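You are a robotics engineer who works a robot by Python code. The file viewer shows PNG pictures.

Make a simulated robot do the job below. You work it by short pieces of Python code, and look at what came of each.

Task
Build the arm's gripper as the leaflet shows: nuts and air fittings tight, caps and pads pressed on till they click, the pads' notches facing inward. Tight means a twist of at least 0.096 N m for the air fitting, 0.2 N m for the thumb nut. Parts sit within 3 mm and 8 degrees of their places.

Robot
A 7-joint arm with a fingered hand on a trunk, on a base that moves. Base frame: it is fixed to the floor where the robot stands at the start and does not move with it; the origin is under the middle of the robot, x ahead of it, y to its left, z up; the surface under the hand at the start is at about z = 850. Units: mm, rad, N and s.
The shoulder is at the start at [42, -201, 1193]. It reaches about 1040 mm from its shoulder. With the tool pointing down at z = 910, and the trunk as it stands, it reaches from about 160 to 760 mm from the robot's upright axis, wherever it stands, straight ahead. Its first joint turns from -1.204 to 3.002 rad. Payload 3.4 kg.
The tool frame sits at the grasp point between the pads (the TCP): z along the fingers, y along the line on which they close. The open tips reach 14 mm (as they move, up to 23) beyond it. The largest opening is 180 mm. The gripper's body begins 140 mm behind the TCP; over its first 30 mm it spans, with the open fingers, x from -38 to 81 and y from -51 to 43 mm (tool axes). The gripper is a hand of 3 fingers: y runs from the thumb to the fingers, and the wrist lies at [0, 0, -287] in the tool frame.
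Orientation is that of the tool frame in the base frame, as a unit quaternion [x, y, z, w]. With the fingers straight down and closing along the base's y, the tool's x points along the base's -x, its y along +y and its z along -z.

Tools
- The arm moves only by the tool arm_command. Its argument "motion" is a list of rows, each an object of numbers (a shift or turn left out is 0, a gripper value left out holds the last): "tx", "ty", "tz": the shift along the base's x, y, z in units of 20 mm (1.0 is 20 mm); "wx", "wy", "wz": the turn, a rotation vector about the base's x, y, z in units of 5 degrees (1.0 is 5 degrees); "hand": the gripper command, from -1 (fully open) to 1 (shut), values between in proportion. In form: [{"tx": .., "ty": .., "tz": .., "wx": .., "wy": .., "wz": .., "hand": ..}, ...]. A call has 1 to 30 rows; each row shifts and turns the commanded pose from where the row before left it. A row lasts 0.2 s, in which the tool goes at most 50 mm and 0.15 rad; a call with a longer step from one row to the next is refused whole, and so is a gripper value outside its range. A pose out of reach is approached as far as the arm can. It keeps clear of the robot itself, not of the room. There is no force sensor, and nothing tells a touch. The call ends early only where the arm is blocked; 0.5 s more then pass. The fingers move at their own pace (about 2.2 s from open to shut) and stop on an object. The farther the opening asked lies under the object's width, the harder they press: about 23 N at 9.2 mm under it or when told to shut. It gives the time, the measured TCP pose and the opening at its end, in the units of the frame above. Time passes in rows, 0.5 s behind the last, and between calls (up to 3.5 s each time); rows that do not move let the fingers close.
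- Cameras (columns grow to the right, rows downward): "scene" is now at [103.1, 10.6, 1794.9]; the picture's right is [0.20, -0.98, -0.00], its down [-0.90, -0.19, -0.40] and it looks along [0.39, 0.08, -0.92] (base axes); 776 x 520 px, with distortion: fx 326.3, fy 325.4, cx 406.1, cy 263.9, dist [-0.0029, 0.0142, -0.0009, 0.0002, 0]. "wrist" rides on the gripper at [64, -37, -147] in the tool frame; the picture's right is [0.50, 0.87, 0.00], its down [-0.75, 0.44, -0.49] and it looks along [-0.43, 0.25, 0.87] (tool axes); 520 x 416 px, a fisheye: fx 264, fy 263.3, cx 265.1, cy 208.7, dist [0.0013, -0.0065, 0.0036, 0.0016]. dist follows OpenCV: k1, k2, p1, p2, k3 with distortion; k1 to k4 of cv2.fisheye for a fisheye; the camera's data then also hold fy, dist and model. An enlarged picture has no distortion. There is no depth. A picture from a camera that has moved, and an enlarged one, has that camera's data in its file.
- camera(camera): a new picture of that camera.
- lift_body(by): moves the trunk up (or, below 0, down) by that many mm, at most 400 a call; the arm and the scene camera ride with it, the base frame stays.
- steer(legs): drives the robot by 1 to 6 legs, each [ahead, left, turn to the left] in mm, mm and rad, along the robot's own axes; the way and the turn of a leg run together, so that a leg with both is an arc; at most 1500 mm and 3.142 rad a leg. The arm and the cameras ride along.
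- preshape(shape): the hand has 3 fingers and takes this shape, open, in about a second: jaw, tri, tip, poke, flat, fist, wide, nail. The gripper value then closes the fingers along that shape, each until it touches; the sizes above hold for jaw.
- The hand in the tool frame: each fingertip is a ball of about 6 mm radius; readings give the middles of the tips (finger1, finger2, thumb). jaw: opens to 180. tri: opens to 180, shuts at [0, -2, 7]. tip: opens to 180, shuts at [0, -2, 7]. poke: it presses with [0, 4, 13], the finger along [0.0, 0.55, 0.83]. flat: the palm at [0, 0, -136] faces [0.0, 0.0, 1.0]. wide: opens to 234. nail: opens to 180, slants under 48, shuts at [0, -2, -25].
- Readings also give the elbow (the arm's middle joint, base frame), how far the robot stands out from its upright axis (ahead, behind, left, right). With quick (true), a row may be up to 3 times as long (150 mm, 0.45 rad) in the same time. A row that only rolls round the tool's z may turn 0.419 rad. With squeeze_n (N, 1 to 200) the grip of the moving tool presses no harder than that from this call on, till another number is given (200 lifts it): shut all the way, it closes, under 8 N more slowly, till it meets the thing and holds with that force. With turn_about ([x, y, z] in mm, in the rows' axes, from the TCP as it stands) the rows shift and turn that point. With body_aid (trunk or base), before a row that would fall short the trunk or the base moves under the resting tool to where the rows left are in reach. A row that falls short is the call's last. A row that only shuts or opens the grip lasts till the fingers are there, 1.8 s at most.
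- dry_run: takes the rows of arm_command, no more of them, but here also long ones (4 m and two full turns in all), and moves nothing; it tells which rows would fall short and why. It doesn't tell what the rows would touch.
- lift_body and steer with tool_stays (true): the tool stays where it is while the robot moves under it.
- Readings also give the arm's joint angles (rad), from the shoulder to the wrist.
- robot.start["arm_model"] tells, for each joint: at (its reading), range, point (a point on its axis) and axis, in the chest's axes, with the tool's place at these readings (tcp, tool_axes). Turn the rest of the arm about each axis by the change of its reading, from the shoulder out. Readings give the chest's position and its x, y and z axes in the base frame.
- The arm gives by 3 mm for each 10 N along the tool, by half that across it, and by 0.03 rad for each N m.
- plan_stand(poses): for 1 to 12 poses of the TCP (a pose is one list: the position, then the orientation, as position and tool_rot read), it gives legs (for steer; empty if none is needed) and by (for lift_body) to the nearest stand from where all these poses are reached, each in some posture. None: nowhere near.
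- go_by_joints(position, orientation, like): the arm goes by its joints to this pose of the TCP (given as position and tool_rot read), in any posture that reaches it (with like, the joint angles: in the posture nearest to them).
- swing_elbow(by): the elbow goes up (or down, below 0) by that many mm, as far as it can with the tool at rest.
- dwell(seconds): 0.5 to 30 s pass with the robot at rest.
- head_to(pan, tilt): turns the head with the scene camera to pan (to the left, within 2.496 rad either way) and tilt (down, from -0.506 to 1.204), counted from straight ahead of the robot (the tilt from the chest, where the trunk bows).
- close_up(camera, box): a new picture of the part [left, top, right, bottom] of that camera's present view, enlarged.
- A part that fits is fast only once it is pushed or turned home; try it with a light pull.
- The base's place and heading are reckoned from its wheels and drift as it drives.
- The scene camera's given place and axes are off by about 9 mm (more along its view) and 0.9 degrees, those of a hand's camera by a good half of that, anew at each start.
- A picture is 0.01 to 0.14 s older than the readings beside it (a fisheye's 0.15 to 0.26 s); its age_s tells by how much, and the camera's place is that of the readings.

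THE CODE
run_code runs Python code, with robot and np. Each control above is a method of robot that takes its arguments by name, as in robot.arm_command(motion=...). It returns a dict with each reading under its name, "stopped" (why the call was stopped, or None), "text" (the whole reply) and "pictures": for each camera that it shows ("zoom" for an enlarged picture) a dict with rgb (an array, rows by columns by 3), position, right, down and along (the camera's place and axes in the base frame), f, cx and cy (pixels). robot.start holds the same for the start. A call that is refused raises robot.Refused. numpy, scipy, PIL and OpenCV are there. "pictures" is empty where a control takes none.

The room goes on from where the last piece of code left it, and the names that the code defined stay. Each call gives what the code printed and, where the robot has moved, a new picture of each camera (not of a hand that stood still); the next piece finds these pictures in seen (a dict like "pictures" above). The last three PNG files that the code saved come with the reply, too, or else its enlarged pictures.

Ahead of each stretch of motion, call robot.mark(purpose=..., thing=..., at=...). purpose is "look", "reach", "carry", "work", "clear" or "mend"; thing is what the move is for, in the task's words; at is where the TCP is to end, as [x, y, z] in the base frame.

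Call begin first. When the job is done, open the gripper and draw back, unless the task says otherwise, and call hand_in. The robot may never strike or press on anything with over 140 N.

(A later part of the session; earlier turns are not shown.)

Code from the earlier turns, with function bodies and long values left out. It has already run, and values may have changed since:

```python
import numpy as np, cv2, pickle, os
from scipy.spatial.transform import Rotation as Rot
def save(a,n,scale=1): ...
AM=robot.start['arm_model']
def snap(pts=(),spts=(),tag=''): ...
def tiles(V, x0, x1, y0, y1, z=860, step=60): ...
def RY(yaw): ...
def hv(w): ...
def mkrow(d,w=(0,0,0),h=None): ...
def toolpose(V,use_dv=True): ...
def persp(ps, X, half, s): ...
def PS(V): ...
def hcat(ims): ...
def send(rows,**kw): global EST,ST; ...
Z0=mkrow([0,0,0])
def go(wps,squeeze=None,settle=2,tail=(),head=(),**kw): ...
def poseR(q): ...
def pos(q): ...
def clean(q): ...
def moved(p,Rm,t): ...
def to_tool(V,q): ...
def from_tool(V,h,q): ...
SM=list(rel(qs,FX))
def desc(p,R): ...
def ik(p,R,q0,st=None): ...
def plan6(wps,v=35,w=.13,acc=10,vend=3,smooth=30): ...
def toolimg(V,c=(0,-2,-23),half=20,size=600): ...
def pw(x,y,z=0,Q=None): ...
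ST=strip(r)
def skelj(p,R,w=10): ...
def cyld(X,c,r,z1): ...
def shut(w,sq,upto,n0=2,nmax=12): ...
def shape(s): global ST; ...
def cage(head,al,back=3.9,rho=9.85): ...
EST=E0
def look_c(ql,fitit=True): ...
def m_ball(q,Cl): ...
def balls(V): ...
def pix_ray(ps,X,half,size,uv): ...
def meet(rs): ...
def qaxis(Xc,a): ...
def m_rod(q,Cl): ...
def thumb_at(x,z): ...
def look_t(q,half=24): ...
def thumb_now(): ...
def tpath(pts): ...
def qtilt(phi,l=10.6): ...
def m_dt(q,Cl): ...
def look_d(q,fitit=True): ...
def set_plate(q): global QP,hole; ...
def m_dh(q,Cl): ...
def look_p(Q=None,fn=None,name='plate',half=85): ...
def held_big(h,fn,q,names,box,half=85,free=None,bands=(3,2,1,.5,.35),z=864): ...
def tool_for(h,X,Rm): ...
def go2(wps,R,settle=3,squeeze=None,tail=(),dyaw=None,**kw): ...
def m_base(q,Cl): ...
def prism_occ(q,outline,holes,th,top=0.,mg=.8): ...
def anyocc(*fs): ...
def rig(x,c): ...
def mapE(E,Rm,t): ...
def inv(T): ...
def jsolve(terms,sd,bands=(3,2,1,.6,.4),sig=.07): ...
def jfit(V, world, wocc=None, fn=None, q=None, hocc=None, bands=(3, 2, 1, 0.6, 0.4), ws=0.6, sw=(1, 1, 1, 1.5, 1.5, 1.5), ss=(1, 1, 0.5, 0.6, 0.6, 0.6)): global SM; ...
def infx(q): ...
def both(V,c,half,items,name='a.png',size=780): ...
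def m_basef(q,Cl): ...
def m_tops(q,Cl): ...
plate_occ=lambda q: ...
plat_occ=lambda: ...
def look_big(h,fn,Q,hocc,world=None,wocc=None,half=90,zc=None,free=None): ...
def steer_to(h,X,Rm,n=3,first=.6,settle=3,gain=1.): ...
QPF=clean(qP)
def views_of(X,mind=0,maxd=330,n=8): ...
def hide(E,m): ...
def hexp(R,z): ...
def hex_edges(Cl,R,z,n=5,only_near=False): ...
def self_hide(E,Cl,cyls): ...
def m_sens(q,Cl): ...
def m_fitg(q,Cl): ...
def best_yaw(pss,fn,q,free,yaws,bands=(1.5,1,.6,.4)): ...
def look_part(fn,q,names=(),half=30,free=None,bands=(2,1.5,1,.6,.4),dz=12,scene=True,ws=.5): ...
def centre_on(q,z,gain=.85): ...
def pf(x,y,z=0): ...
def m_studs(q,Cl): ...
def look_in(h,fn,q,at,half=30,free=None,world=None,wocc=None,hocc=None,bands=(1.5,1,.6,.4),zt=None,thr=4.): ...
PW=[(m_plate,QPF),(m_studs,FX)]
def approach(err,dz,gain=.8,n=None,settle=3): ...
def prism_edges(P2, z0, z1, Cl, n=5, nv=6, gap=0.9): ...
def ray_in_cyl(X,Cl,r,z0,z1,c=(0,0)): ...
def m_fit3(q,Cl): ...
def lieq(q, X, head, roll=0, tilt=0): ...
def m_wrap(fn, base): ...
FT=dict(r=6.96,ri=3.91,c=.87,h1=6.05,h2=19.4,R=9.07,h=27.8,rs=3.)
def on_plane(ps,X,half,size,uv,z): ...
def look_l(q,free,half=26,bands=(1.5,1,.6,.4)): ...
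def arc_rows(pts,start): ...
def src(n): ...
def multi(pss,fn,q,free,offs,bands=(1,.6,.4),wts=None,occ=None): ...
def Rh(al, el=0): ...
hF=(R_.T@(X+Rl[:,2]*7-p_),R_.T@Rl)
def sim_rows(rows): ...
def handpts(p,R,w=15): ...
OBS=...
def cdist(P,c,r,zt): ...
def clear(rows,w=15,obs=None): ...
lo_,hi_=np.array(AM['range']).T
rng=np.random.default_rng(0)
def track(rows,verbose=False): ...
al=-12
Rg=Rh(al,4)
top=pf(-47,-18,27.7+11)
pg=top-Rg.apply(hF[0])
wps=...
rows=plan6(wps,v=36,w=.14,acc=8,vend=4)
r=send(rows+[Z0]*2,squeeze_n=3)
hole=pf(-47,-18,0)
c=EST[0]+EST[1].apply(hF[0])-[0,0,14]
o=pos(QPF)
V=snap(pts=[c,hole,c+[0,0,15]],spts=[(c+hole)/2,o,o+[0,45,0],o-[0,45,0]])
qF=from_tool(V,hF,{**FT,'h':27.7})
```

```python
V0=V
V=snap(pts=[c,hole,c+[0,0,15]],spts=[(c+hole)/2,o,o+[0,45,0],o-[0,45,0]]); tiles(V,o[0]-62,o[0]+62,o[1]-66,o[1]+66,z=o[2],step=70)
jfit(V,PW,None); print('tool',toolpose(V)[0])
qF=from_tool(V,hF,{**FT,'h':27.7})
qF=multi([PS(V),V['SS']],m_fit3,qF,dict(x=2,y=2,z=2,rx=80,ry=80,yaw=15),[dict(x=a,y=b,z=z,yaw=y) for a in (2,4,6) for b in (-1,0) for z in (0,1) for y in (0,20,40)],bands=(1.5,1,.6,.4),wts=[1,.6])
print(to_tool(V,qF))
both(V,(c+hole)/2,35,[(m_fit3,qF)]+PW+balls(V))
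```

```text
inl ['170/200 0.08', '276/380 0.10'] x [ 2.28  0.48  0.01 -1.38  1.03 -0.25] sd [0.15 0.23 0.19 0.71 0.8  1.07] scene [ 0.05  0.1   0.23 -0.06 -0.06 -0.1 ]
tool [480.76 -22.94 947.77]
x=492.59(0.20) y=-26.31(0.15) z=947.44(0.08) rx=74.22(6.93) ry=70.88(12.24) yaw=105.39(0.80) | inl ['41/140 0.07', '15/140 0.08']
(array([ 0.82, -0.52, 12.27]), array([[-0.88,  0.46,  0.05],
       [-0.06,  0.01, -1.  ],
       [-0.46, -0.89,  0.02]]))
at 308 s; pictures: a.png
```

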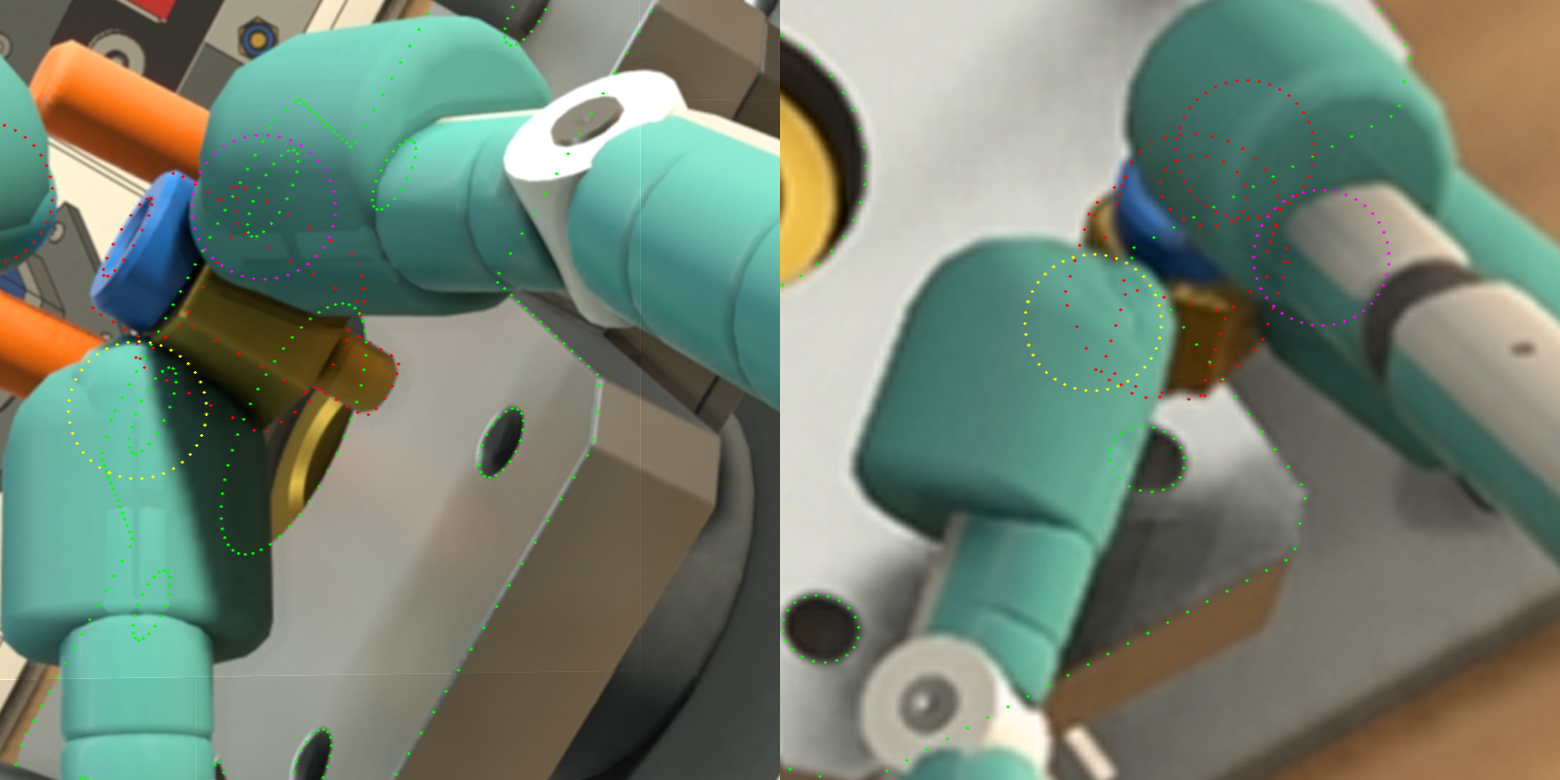

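```python
print(clean(qF)); Rm=poseR(qF); tip=pos(qF)-Rm[:,2]*27.7; print('axis',Rm[:,2],'tip',tip,'hole',hole, 'Cw',PS(V)[0]['position'])
both(V,pos(qF)-Rm[:,2]*15,19,[(m_fit3,qF)])
```

```text
{'r': 6.96, 'ri': 3.91, 'c': 0.87, 'h1': 6.05, 'h2': 19.4, 'R': 9.07, 'h': 27.7, 'rs': 3.0, 'x': np.float64(492.5889445652979), 'y': np.float64(-26.31231164193698), 'z': np.float64(947.4417587004609), 'yaw': np.float64(105.39090212496534), 'rx': np.float64(74.22251805890207), 'ry': np.float64(70.87887082829049)}
axis [ 0.07 -0.07  0.99] tip [490.63 -24.26 919.89] hole [487.99 -25.01 908.41] Cw [321.14 -57.75 994.35]
at 308 s; pictures: a.png
```

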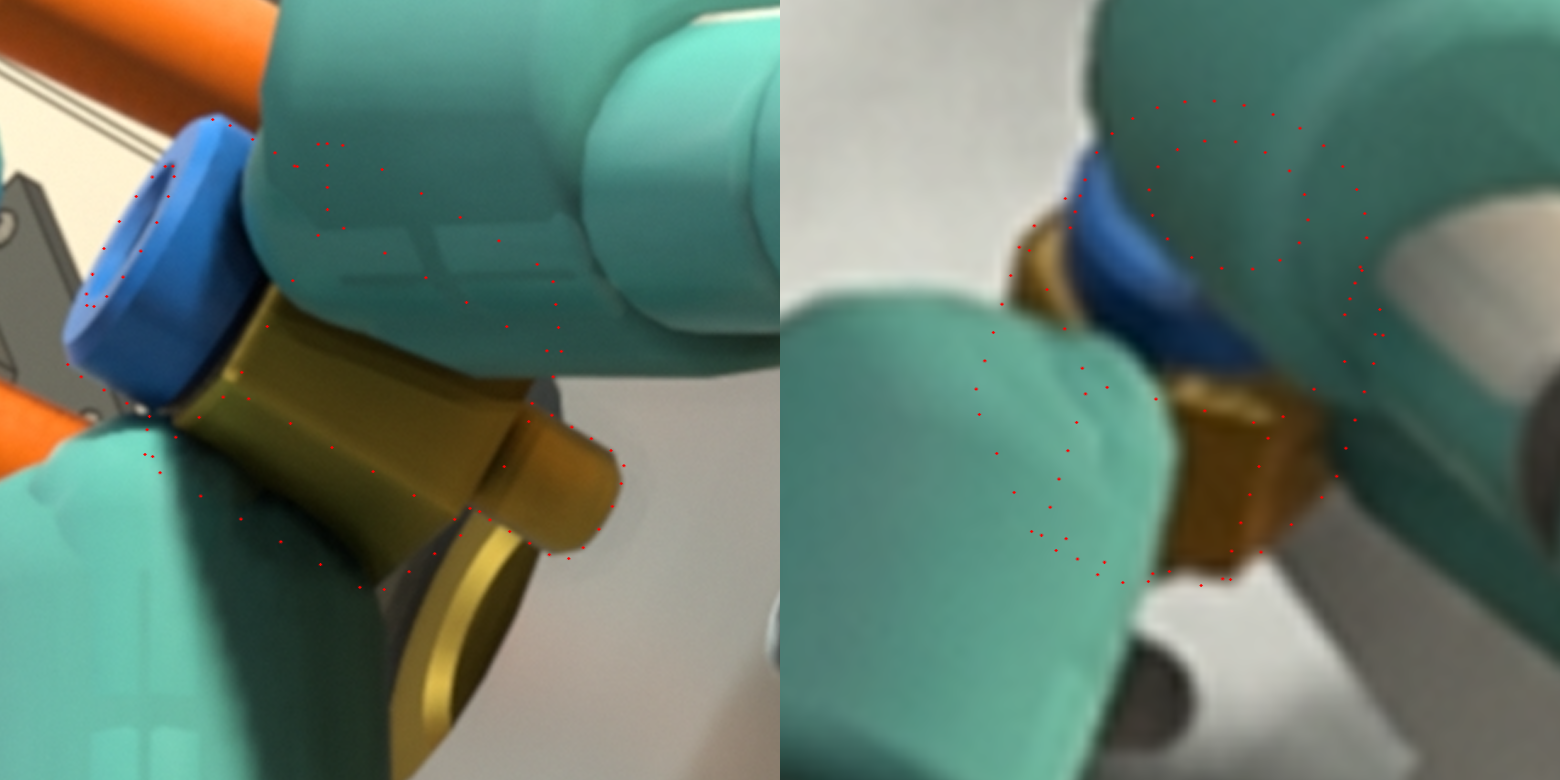

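```python
s_=open('lib18.py').read().replace("&~teal","&~(teal&TEAL[0])"); TEAL=[True]; exec(s_); open('lib18.py','w').write('TEAL=[True]\n'+s_)
def mask_occ(pss,X0,half,polys,size=780):
    info=[]
    for ps,pl in zip(pss,polys):
        im,e1,e2=persp(ps[:1],np.array(X0,float),half,1); info.append((ps[0]['position'],e1,e2,np.array(pl,np.float32)))
    def occ(X,C):
        Cc,e1,e2,pl=min(info,key=lambda t:np.linalg.norm(t[0]-C)); a=np.cross(e1,e2); d=X-C; G=C+d*(((X0-C)@a)/(d@a))[:,None]-X0; s=size/2/half
        return np.array([not(np.isfinite(u+v) and cv2.pointPolygonTest(pl,(float(u),float(v)),False)>0) for u,v in zip((G@e1+half)*s,(G@e2+half)*s)])
    return occ
X0=pos(qF)-Rm[:,2]*15
oc=mask_occ([PS(V),V['SS']],X0,19,[[(40,340),(195,90),(245,115),(235,220),(270,310),(400,360),(500,392),(560,385),(660,470),(580,590),(400,610),(360,560),(280,480),(170,425),(60,385)],[(215,280),(250,190),(310,150),(315,210),(360,290),(470,370),(530,400),(540,490),(470,600),(395,600),(410,420),(370,345),(270,310)]])
TEAL[0]=False
q2=multi([PS(V),V['SS']],m_fit3,qF,dict(x=2,y=2,z=2,rx=80,ry=80,yaw=15),[dict(x=a,y=b,z=z,yaw=y,ry=r_) for a in (0,1.5) for b in (-.5,0) for z in (-.4,0) for y in (0,6) for r_ in (-40,0)],bands=(.8,.6,.4),wts=[1,.8],occ=oc)
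TEAL[0]=True
Rm2=poseR(q2); tip=pos(q2)-Rm2[:,2]*27.7; print('axis',Rm2[:,2],'tip',tip,'hole',hole,to_tool(V,q2)[0]); both(V,X0,19,[(m_fit3,q2)])
```

```text
x=493.71(0.17) y=-26.47(0.09) z=947.42(0.08) rx=76.56(5.06) ry=143.10(9.09) yaw=104.90(0.86) | inl ['49/140 0.09', '12/140 0.10']
axis [ 0.14 -0.08  0.99] tip [489.76 -24.36 920.08] hole [487.99 -25.01 908.41] [ 0.73 -0.57 13.4 ]
at 308 s; pictures: a.png
```

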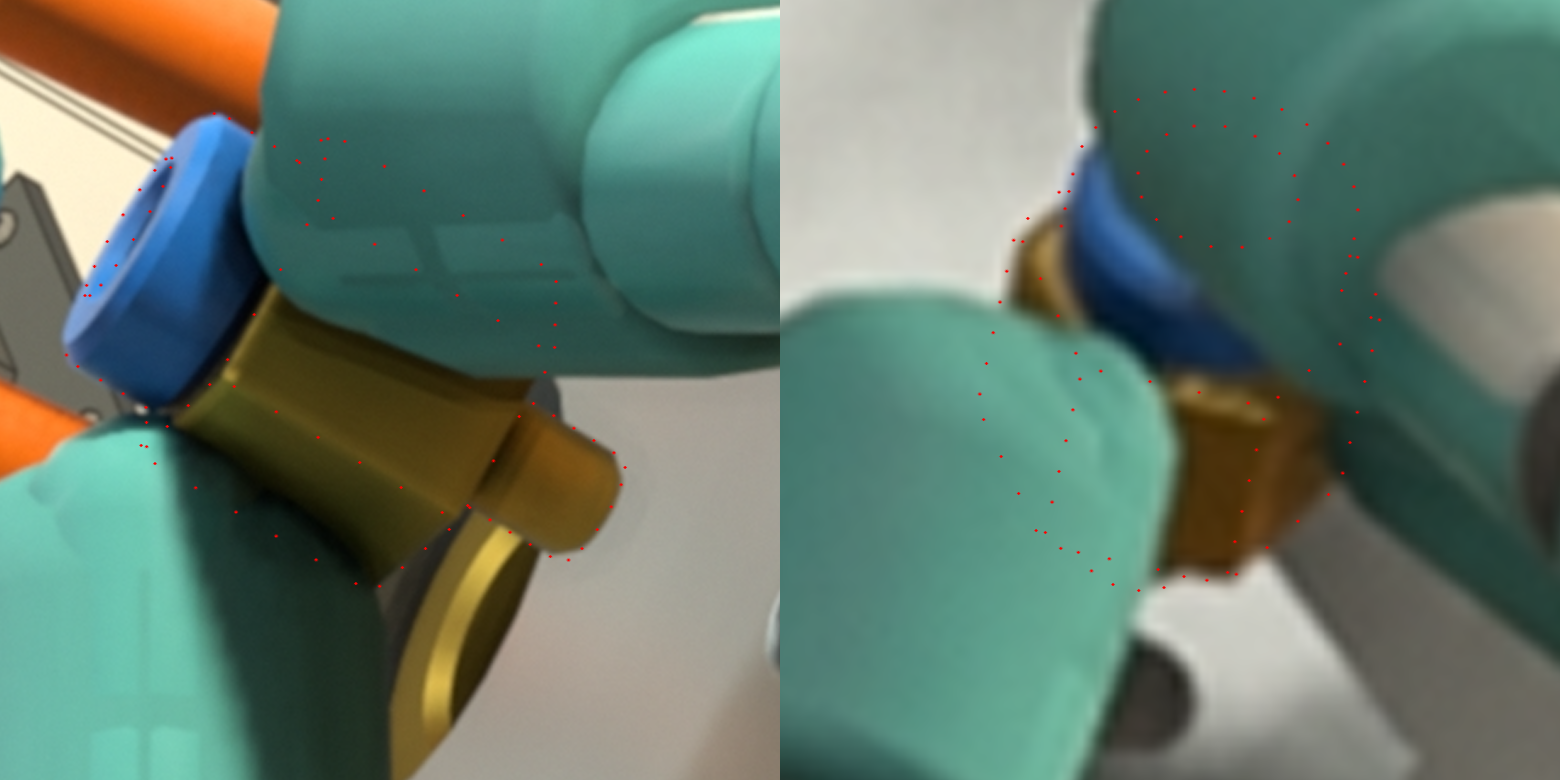

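```python
for Vi in (V0,V):
    print({k:v for k,v in Vi['w'].items() if k in('age_s','t','position')},[ (z.get('age_s')) for z in Vi['wz'][:3]], Vi['s'].get('age_s'))
a=toolimg(V0,(0,13,12),20,520); b=toolimg(V,(0,13,12),20,520)
save(hcat([a,b,np.clip(128+3*(a.astype(int)-b),0,255).astype(np.uint8)]),'a.png')
print(robot.camera(camera='wrist')['text'][:400])
```

```text
{'position': array([324.2, -55.6, 994.3]), 'age_s': 0.23} [0.226, 0.203, 0.223] 0.038
{'position': array([324.2, -55.6, 994.3]), 'age_s': 0.21} [0.21, 0.21, 0.21] 0.038
taken
at 308 s; pictures: a.png
```

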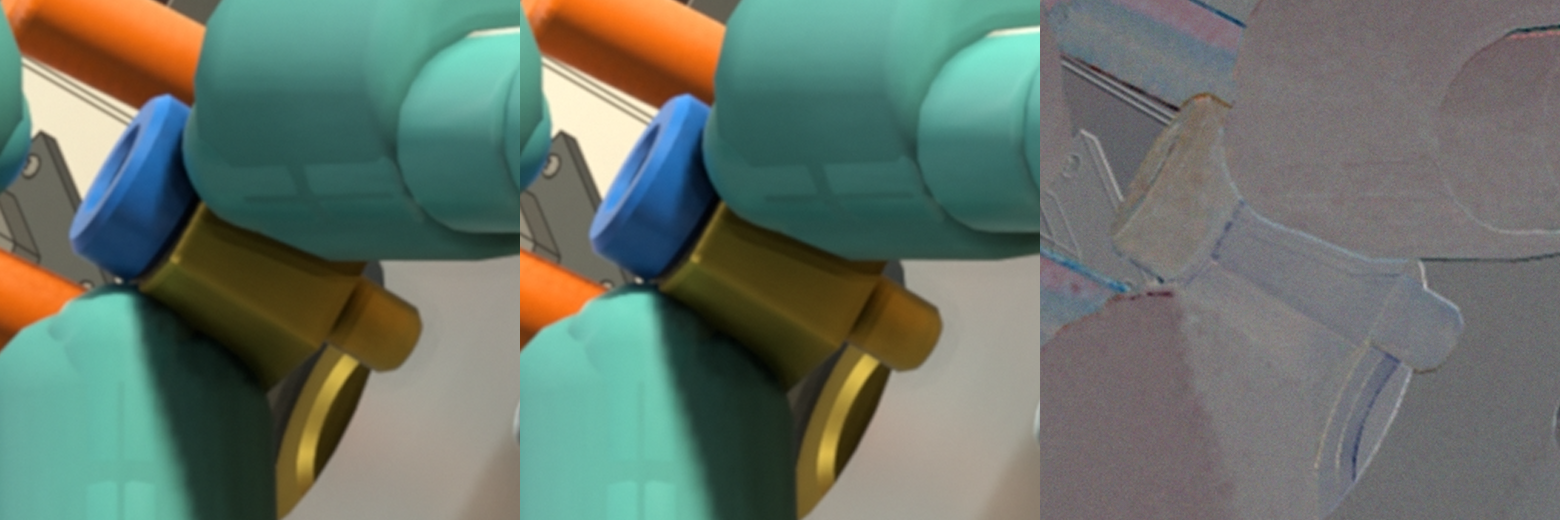

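```python
qF=clean(qF); hF=to_tool(V,qF); Rm=poseR(qF); tip=np.array([490.5,-24.3,919.95])
htip=(EST[1].inv().apply(tip-EST[0]),None)
rv=np.cross(Rm[:,2],[0,0,1])*np.array([1,.7,0]); Rg=Rot.from_rotvec(rv)*EST[1]
g=hole+[-.55,.1,1.3]-Rg.apply(htip[0]); d=g-EST[0]; print(d,rv)
rows=[mkrow(d*np.array([.5,.5,.4]),rv*.5),mkrow(d*np.array([.5,.5,.4]),rv*.5),mkrow(d*np.array([0,0,.2])),Z0]
print(robot.dry_run(motion=rows)['text'][:40])
robot.mark(purpose='carry',thing='air fitting',at=list(map(float,g-[0,0,5])))
r=send(rows,squeeze_n=3); print(ST['width'],ST['fingertips'])
c=hole+[0,0,15]
V=snap(pts=[c,hole,c+[0,0,15]],spts=[(c+hole)/2,o,o+[0,45,0],o-[0,45,0]]); tiles(V,o[0]-62,o[0]+62,o[1]-66,o[1]+66,z=o[2],step=70)
jfit(V,PW,None); print('tool',toolpose(V)[0],g)
qF=from_tool(V,hF,qF)
both(V,hole+[0,0,12],22,[(m_fit3,qF)]+PW)
```

```text
[ -4.42   1.42 -10.94] [-0.07 -0.05  0.  ]
every row is in reach
fingertips at the 
t 309.5 pos [474.6, -21.0, 935.9] yaw 81.1 lean(mrad) 977 -212 w 14.6 q [1.127, 1.777, -2.199, 2.176, -1.276, -1.232, -0.627] stopped None
   read-est [-1.73  0.52 -0.94] rot [ 0.57  1.68 -0.72]
14.6 [[11.1, 6.7, 6.8], [-11.0, 7.2, 6.8], [0.3, -14.1, 7.0]]
 inl ['137/157 0.08', '248/363 0.09'] x [ 1.36  0.16  0.02 -0.57  0.71 -0.77] sd [0.19 0.28 0.2  0.66 0.85 1.15] scene [-0.07  0.01  0.21 -0.04 -0.05 -0.11]
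tool [476.63 -21.88 937.41] [476.33 -21.52 936.84]
at 310 s; pictures: scene, wrist, a.png
```

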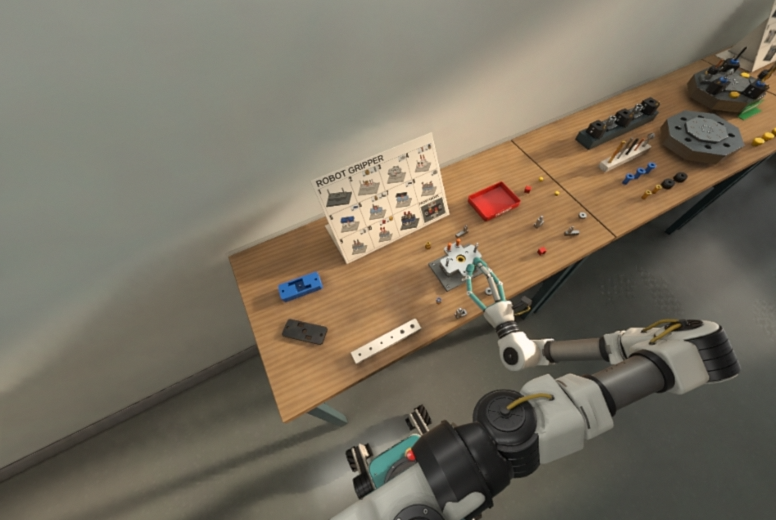

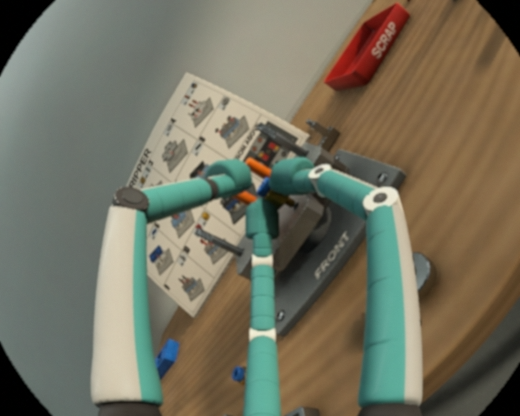

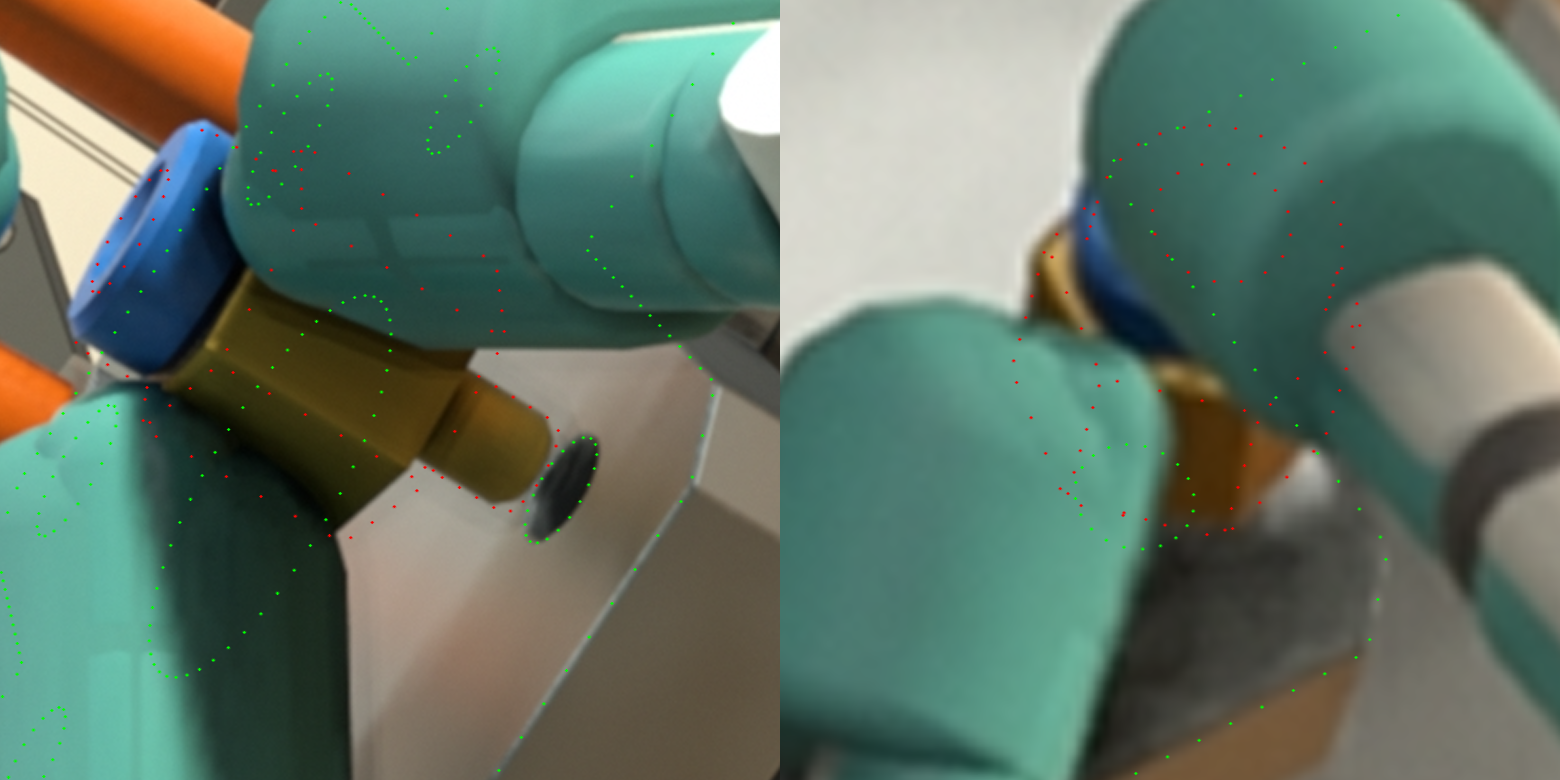

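```python
X0=hole+[0,0,12]
oc=mask_occ([PS(V),V['SS']],X0,22,[[(45,330),(185,100),(235,120),(215,200),(245,285),(380,335),(480,355),(570,420),(545,480),(510,520),(350,550),(325,500),(260,440),(160,385),(60,365)],[(230,310),(240,230),(295,175),(310,230),(350,290),(440,380),(530,440),(500,520),(395,540),(400,400),(370,350),(290,320)]])
TEAL[0]=False
FTv={'R':8.9}
for fr,ry0 in ((dict(x=2,y=2,z=2,rx=40,ry=15,yaw=15),20),(dict(x=2,y=2,z=2,rx=40,ry=60,yaw=15),20)):
    q2=multi([PS(V),V['SS']],m_fit3,{**qF,**FTv,'ry':ry0},fr,[dict(x=a,y=b,z=z,yaw=y) for a in (0,1,2) for b in (0,.5) for z in (-.3,.2) for y in (-4,3)],bands=(.8,.6,.4),wts=[1,.8],occ=oc)
    Rm2=poseR(q2); tip=pos(q2)-Rm2[:,2]*27.7; print('axis',Rm2[:,2],'tip-hole',tip-hole,to_tool(V,q2)[0],'was',hF[0])
TEAL[0]=True
both(V,X0,20,[(m_fit3,q2)])
```

```text
x=489.23(0.24) y=-25.59(0.11) z=938.02(0.09) rx=14.21(5.94) ry=30.06(10.17) yaw=96.52(1.30) | inl ['43/140 0.09', '4/140 0.08']
axis [ 0.03 -0.01  1.  ] tip-hole [ 0.41 -0.18  1.93] [ 0.99 -0.65 13.1 ] was [ 0.82 -0.52 12.27]
x=490.53(0.20) y=-25.45(0.10) z=937.93(0.09) rx=5.01(6.16) ry=104.55(11.85) yaw=104.35(0.79) | inl ['50/140 0.09', '5/140 0.11']
axis [ 0.1  -0.    0.99] tip-hole [-0.34 -0.3   1.98] [ 0.57 -0.6  14.34] was [ 0.82 -0.52 12.27]
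at 310 s; pictures: a.png
```

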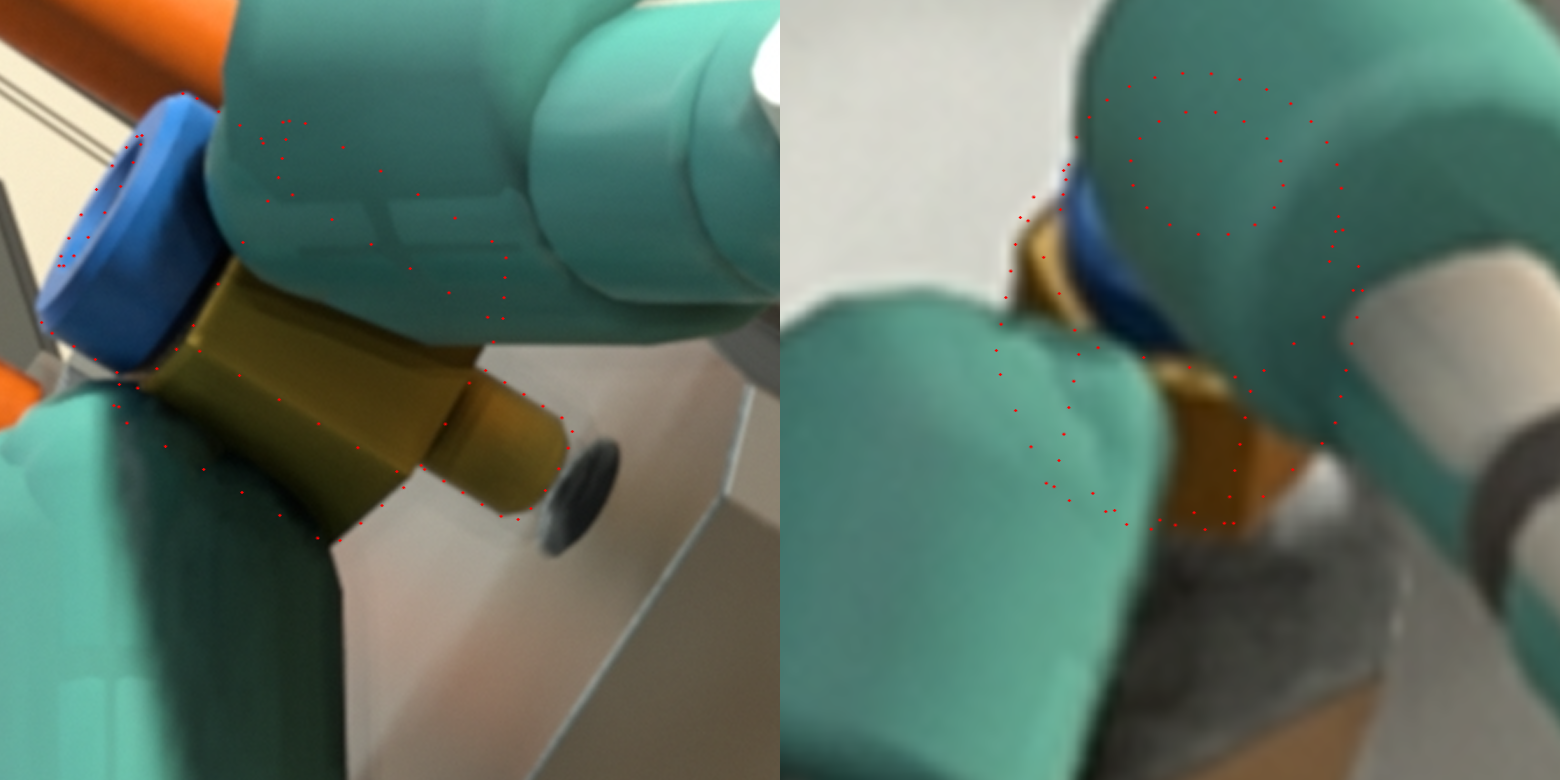

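```python
qF=clean(q2); hF=to_tool(V,qF)
r=send([mkrow([-.4,.2,-2]),mkrow([-.2,0,-2.8]),mkrow([0,0,-2.4]),Z0],squeeze_n=3); print(ST['width'],ST['fingertips'])
V=snap(pts=[c,hole,c+[0,0,15]],spts=[(c+hole)/2,o,o+[0,45,0],o-[0,45,0]]); tiles(V,o[0]-62,o[0]+62,o[1]-66,o[1]+66,z=o[2],step=70)
jfit(V,PW,None); print('tool',toolpose(V)[0])
qF=from_tool(V,hF,qF)
both(V,hole+[0,0,10],22,[(m_fit3,qF)]+PW)
```

```text
t 311.1 pos [474.2, -21.5, 929.5] yaw 80.9 lean(mrad) 977 -215 w 15.1 q [1.03, 1.759, -2.126, 2.168, -1.272, -1.264, -0.613] stopped None
   read-est [-1.83  0.18 -0.71] rot [ 1.34 -2.17 -2.51]
15.1 [[11.1, 6.7, 6.8], [-10.7, 6.3, 6.5], [0.3, -14.1, 7.0]]
 inl ['146/193 0.08', '237/364 0.10'] x [ 1.49 -0.18  1.09  0.27  1.56 -0.31] sd [0.22 0.31 0.19 0.66 0.72 1.22] scene [-0.25  0.1   0.1  -0.05 -0.01 -0.05]
tool [475.73 -22.48 930.47]
at 311 s; pictures: scene, wrist, a.png
```

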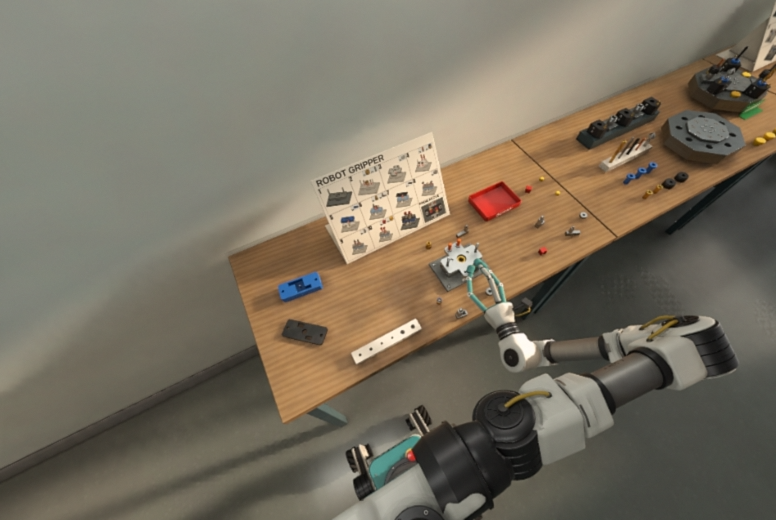

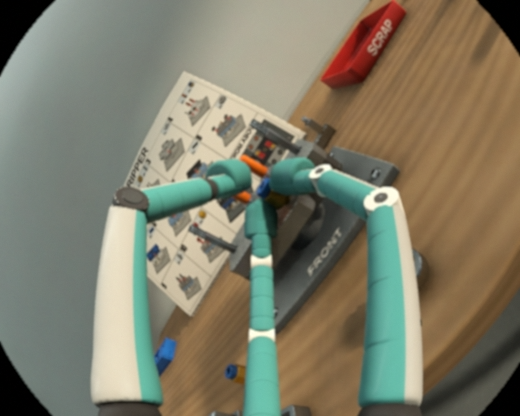

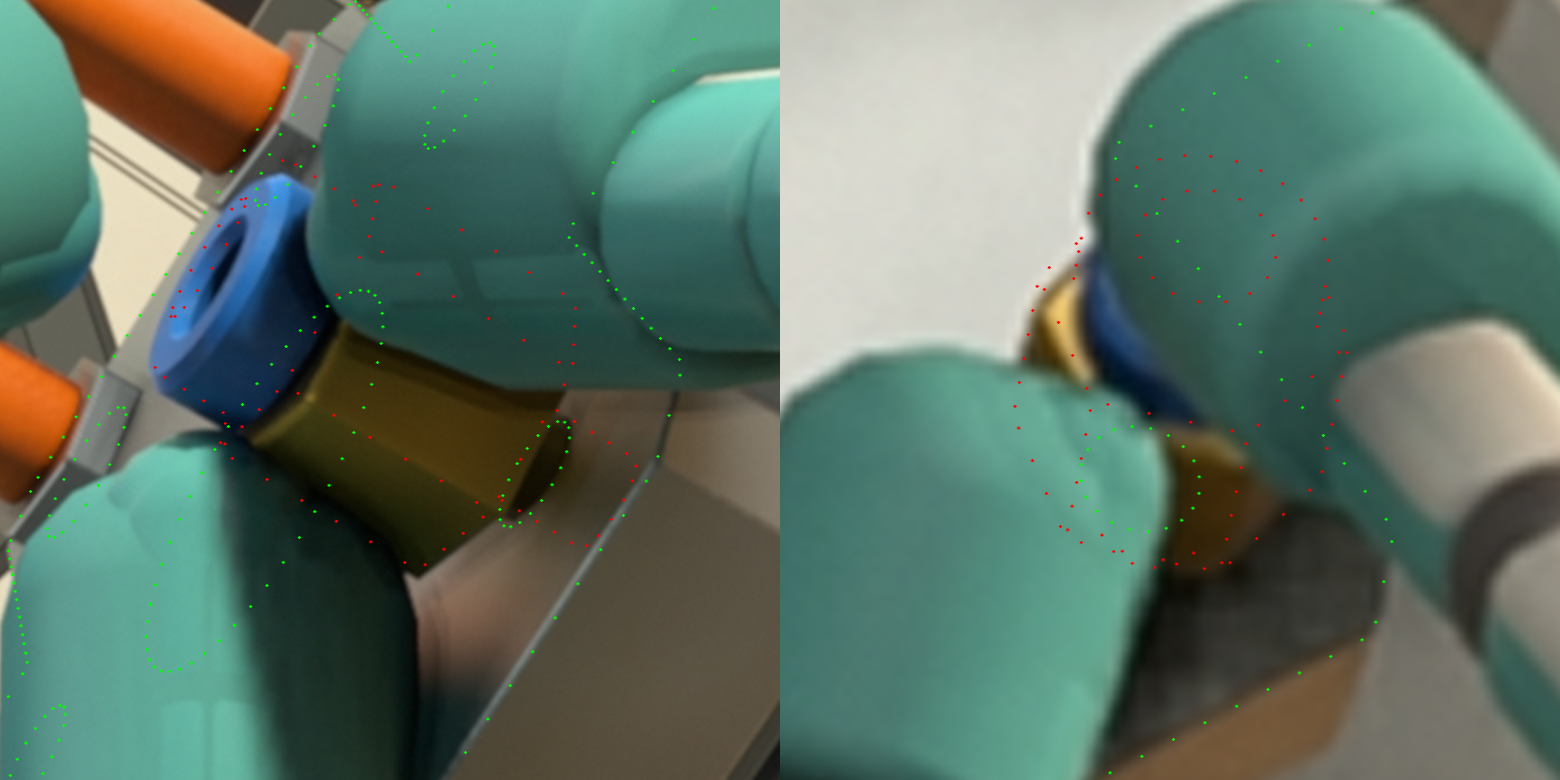

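```python
p0,R0=EST[0].copy(),EST[1]; zb=R0.apply([0,0,-1.])
pend=hole+[0,0,52]
wps=[(p0+zb*14+[0,0,4],R0),(p0+zb*14+[0,0,50],Rh(-12,8)),([540,-62,1010],Rh(-29,32)),([555,-32,1018],Rh(-25,62)),([500,-25,1008],Rh(5,88)),(hole+[0,0,85],RY(104)),(pend,RY(104))]
rows=plan6(wps,v=38,w=.145,acc=8,vend=5,smooth=22)
rows[0]['hand']=hv(22); rows[4]['hand']=hv(36)
OBS['fitA']=(hole[:2],9,932)
print(len(rows),clear(rows,36),robot.dry_run(motion=rows[:30])['text'][:100],track(rows))
for p,R in sim_rows(rows)[:6]: print(p-p0)
```

```text
20 {'studL': 49, 'studR': 31, 'sensL': 48, 'sensR': 45, 'fingA': 29, 'fingAb': 31, 'nut': 27, 'fitB': 72, 'bench': 38, 'fitA': 5} every row is in reach
fingertips at the last pose, as now bent (base frame): [[482.0, -36.0, 953.0], (np.float64(0.0), np.float64(0.4), array([ 0.93,  1.45, -0.64,  2.07,  1.6 , -1.8 , -2.8 ]))
[-3.7   0.8   1.11]
[-12.38   2.68   8.39]
[-13.68   2.97  27.93]
[-9.13  0.49 51.57]
[ 11.4  -10.7   59.58]
[ 33.18 -22.57  67.8 ]
at 311 s; pictures: scene, wrist
```

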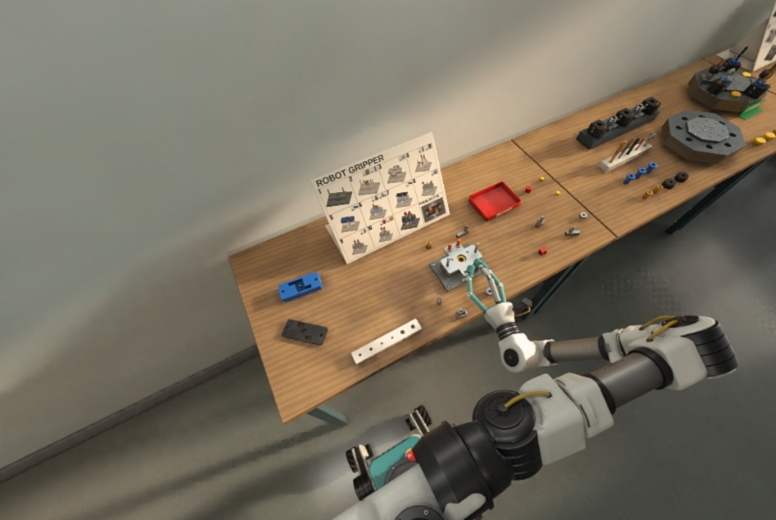

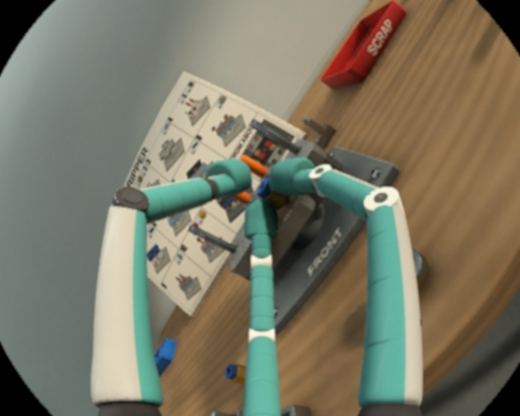

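```python
robot.mark(purpose='reach',thing='air fitting',at=list(map(float,hole+[0,0,17])))
rows[4]['hand']=hv(32)
r=send([mkrow([0,0,1],h=hv(22)),Z0]+rows+[Z0]*2,squeeze_n=12); print(ST['width'],ST['fingertips'])
qF={**FT,'h':27.7,'x':hole[0],'y':hole[1],'z':hole[2]+22,'yaw':104,'rx':0,'ry':0}
def look_up(q,fn=m_fit3,free=None,offs=({},),half=26,world=None,dz=10,bands=(2,1.5,1,.6,.4),wocc=None,o=None,ext=(62,66),wts=(1,.6)):
    world=world or PW; o=pos(world[0][1]) if o is None else o; c=pos(q)-[0,0,dz]
    V=snap(pts=[c,pos(q),c-[0,0,dz]],spts=[c,o,o+[0,45,0],o-[0,45,0]]); tiles(V,o[0]-ext[0],o[0]+ext[0],o[1]-ext[1],o[1]+ext[1],z=o[2],step=70)
    e0=EST[0].copy(); jfit(V,world,wocc); print('tool',desc(*toolpose(V)),'vs est',EST[0]-e0)
    q=multi([PS(V),V['SS']],fn,q,free,offs,bands=bands,wts=list(wts)); print('in tool',to_tool(V,q)[0])
    both(V,c,half,[(fn,q)]+list(world)); return V,clean(q)
V,qF=look_up(qF,free=dict(x=.4,y=.4,z=2,yaw=15,rx=30,ry=30),offs=[dict(z=z,yaw=y) for z in (-2.5,-1,.5) for y in (-20,0,20)])
```

```text
t 316.5 pos [485.3, -23.6, 959.3] yaw 103.8 lean(mrad) 5 3 w 30.8 q [-0.072, 2.077, -0.016, 2.08, 1.943, -1.185, -2.908] stopped None
   read-est [-2.69  1.41 -2.11] rot [ 3.5  -5.27 -3.35]
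30.8 [[18.9, 11.0, 7.7], [-19.4, 11.3, 8.0], [0.9, -22.0, 6.6]]
 inl ['220/354 0.09', '209/336 0.10'] x [-0.28 -0.4   0.34 -1.12  0.02 -1.49] sd [0.2  0.2  0.15 1.03 0.94 0.66] scene [ 0.05  0.06  0.1  -0.04 -0.06 -0.03]
tool [486.37 -25.32 960.29] yaw 103.75 tilt [ 4.32 -5.49] vs est [-1.62 -0.3  -1.11]
x=487.77(0.08) y=-25.41(0.09) z=931.19(0.22) yaw=109.95(0.68) rx=9.66(6.47) ry=3.23(5.91) | inl ['78/140 0.07', '13/140 0.11']
in tool [ 0.5  -1.15 29.11]
at 317 s; pictures: scene, wrist, a.png
```

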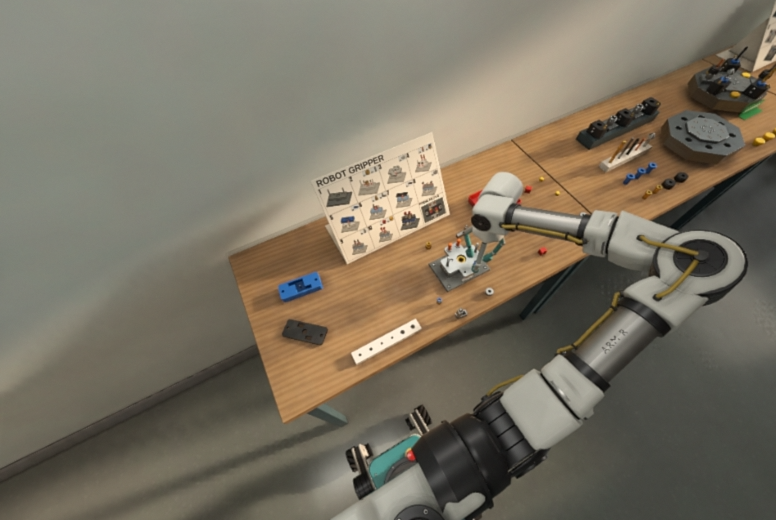

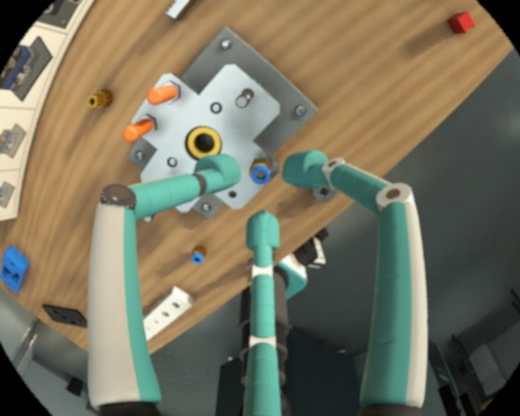

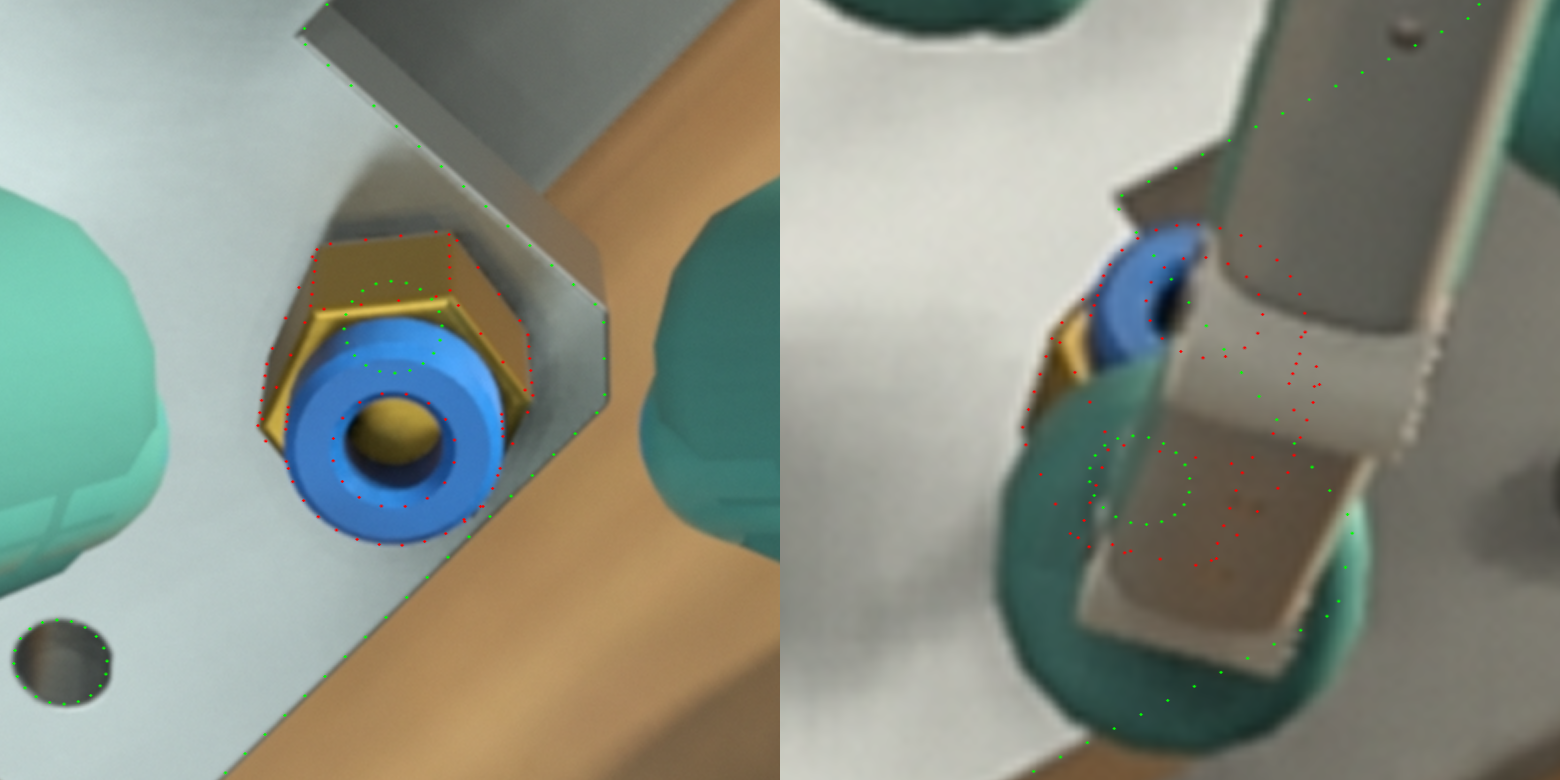

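```python
g=np.r_[hole[:2],926.8]
r=go([g+[0,0,12],g],yaw=80,v=20,acc=7,vend=3,width=25,ywin=(0,.7),settle=2)
V,qF=look_up(qF,free=dict(x=.4,y=.4,z=.5,yaw=5,rx=20,ry=20)); print(ST['width'],ST['fingertips'],ST["joints allow a turn about the tool's z of"])
```

```text
t 318.4 pos [488.3, -23.2, 927.1] yaw 80.4 lean(mrad) -4 2 w 23.3 q [-0.169, 2.112, -0.033, 2.08, 1.925, -1.079, -2.494] stopped None
   read-est [0.31 1.81 0.3 ] rot [1.78 4.1  7.55]
 inl ['213/303 0.09', '213/347 0.10'] x [-1.03 -0.54  0.12 -0.37 -0.05  0.42] sd [0.21 0.17 0.15 0.96 1.1  0.69] scene [-0.1   0.05  0.05 -0.02 -0.03 -0.03]
tool [488.65 -24.75 926.94] yaw 80.43 tilt [3.92 5.42] vs est [0.66 0.27 0.14]
x=487.96(0.06) y=-25.47(0.07) z=930.86(0.12) yaw=109.73(0.57) rx=13.38(6.27) ry=4.62(6.57) | inl ['70/140 0.08', '36/140 0.10']
in tool [ 0.82  0.58 -3.93]
23.3 [[15.9, 9.0, 6.2], [-15.8, 9.6, 6.5], [-0.3, -19.5, 8.1]] [5.76, -0.524]
at 318 s; pictures: scene, wrist, a.png
```

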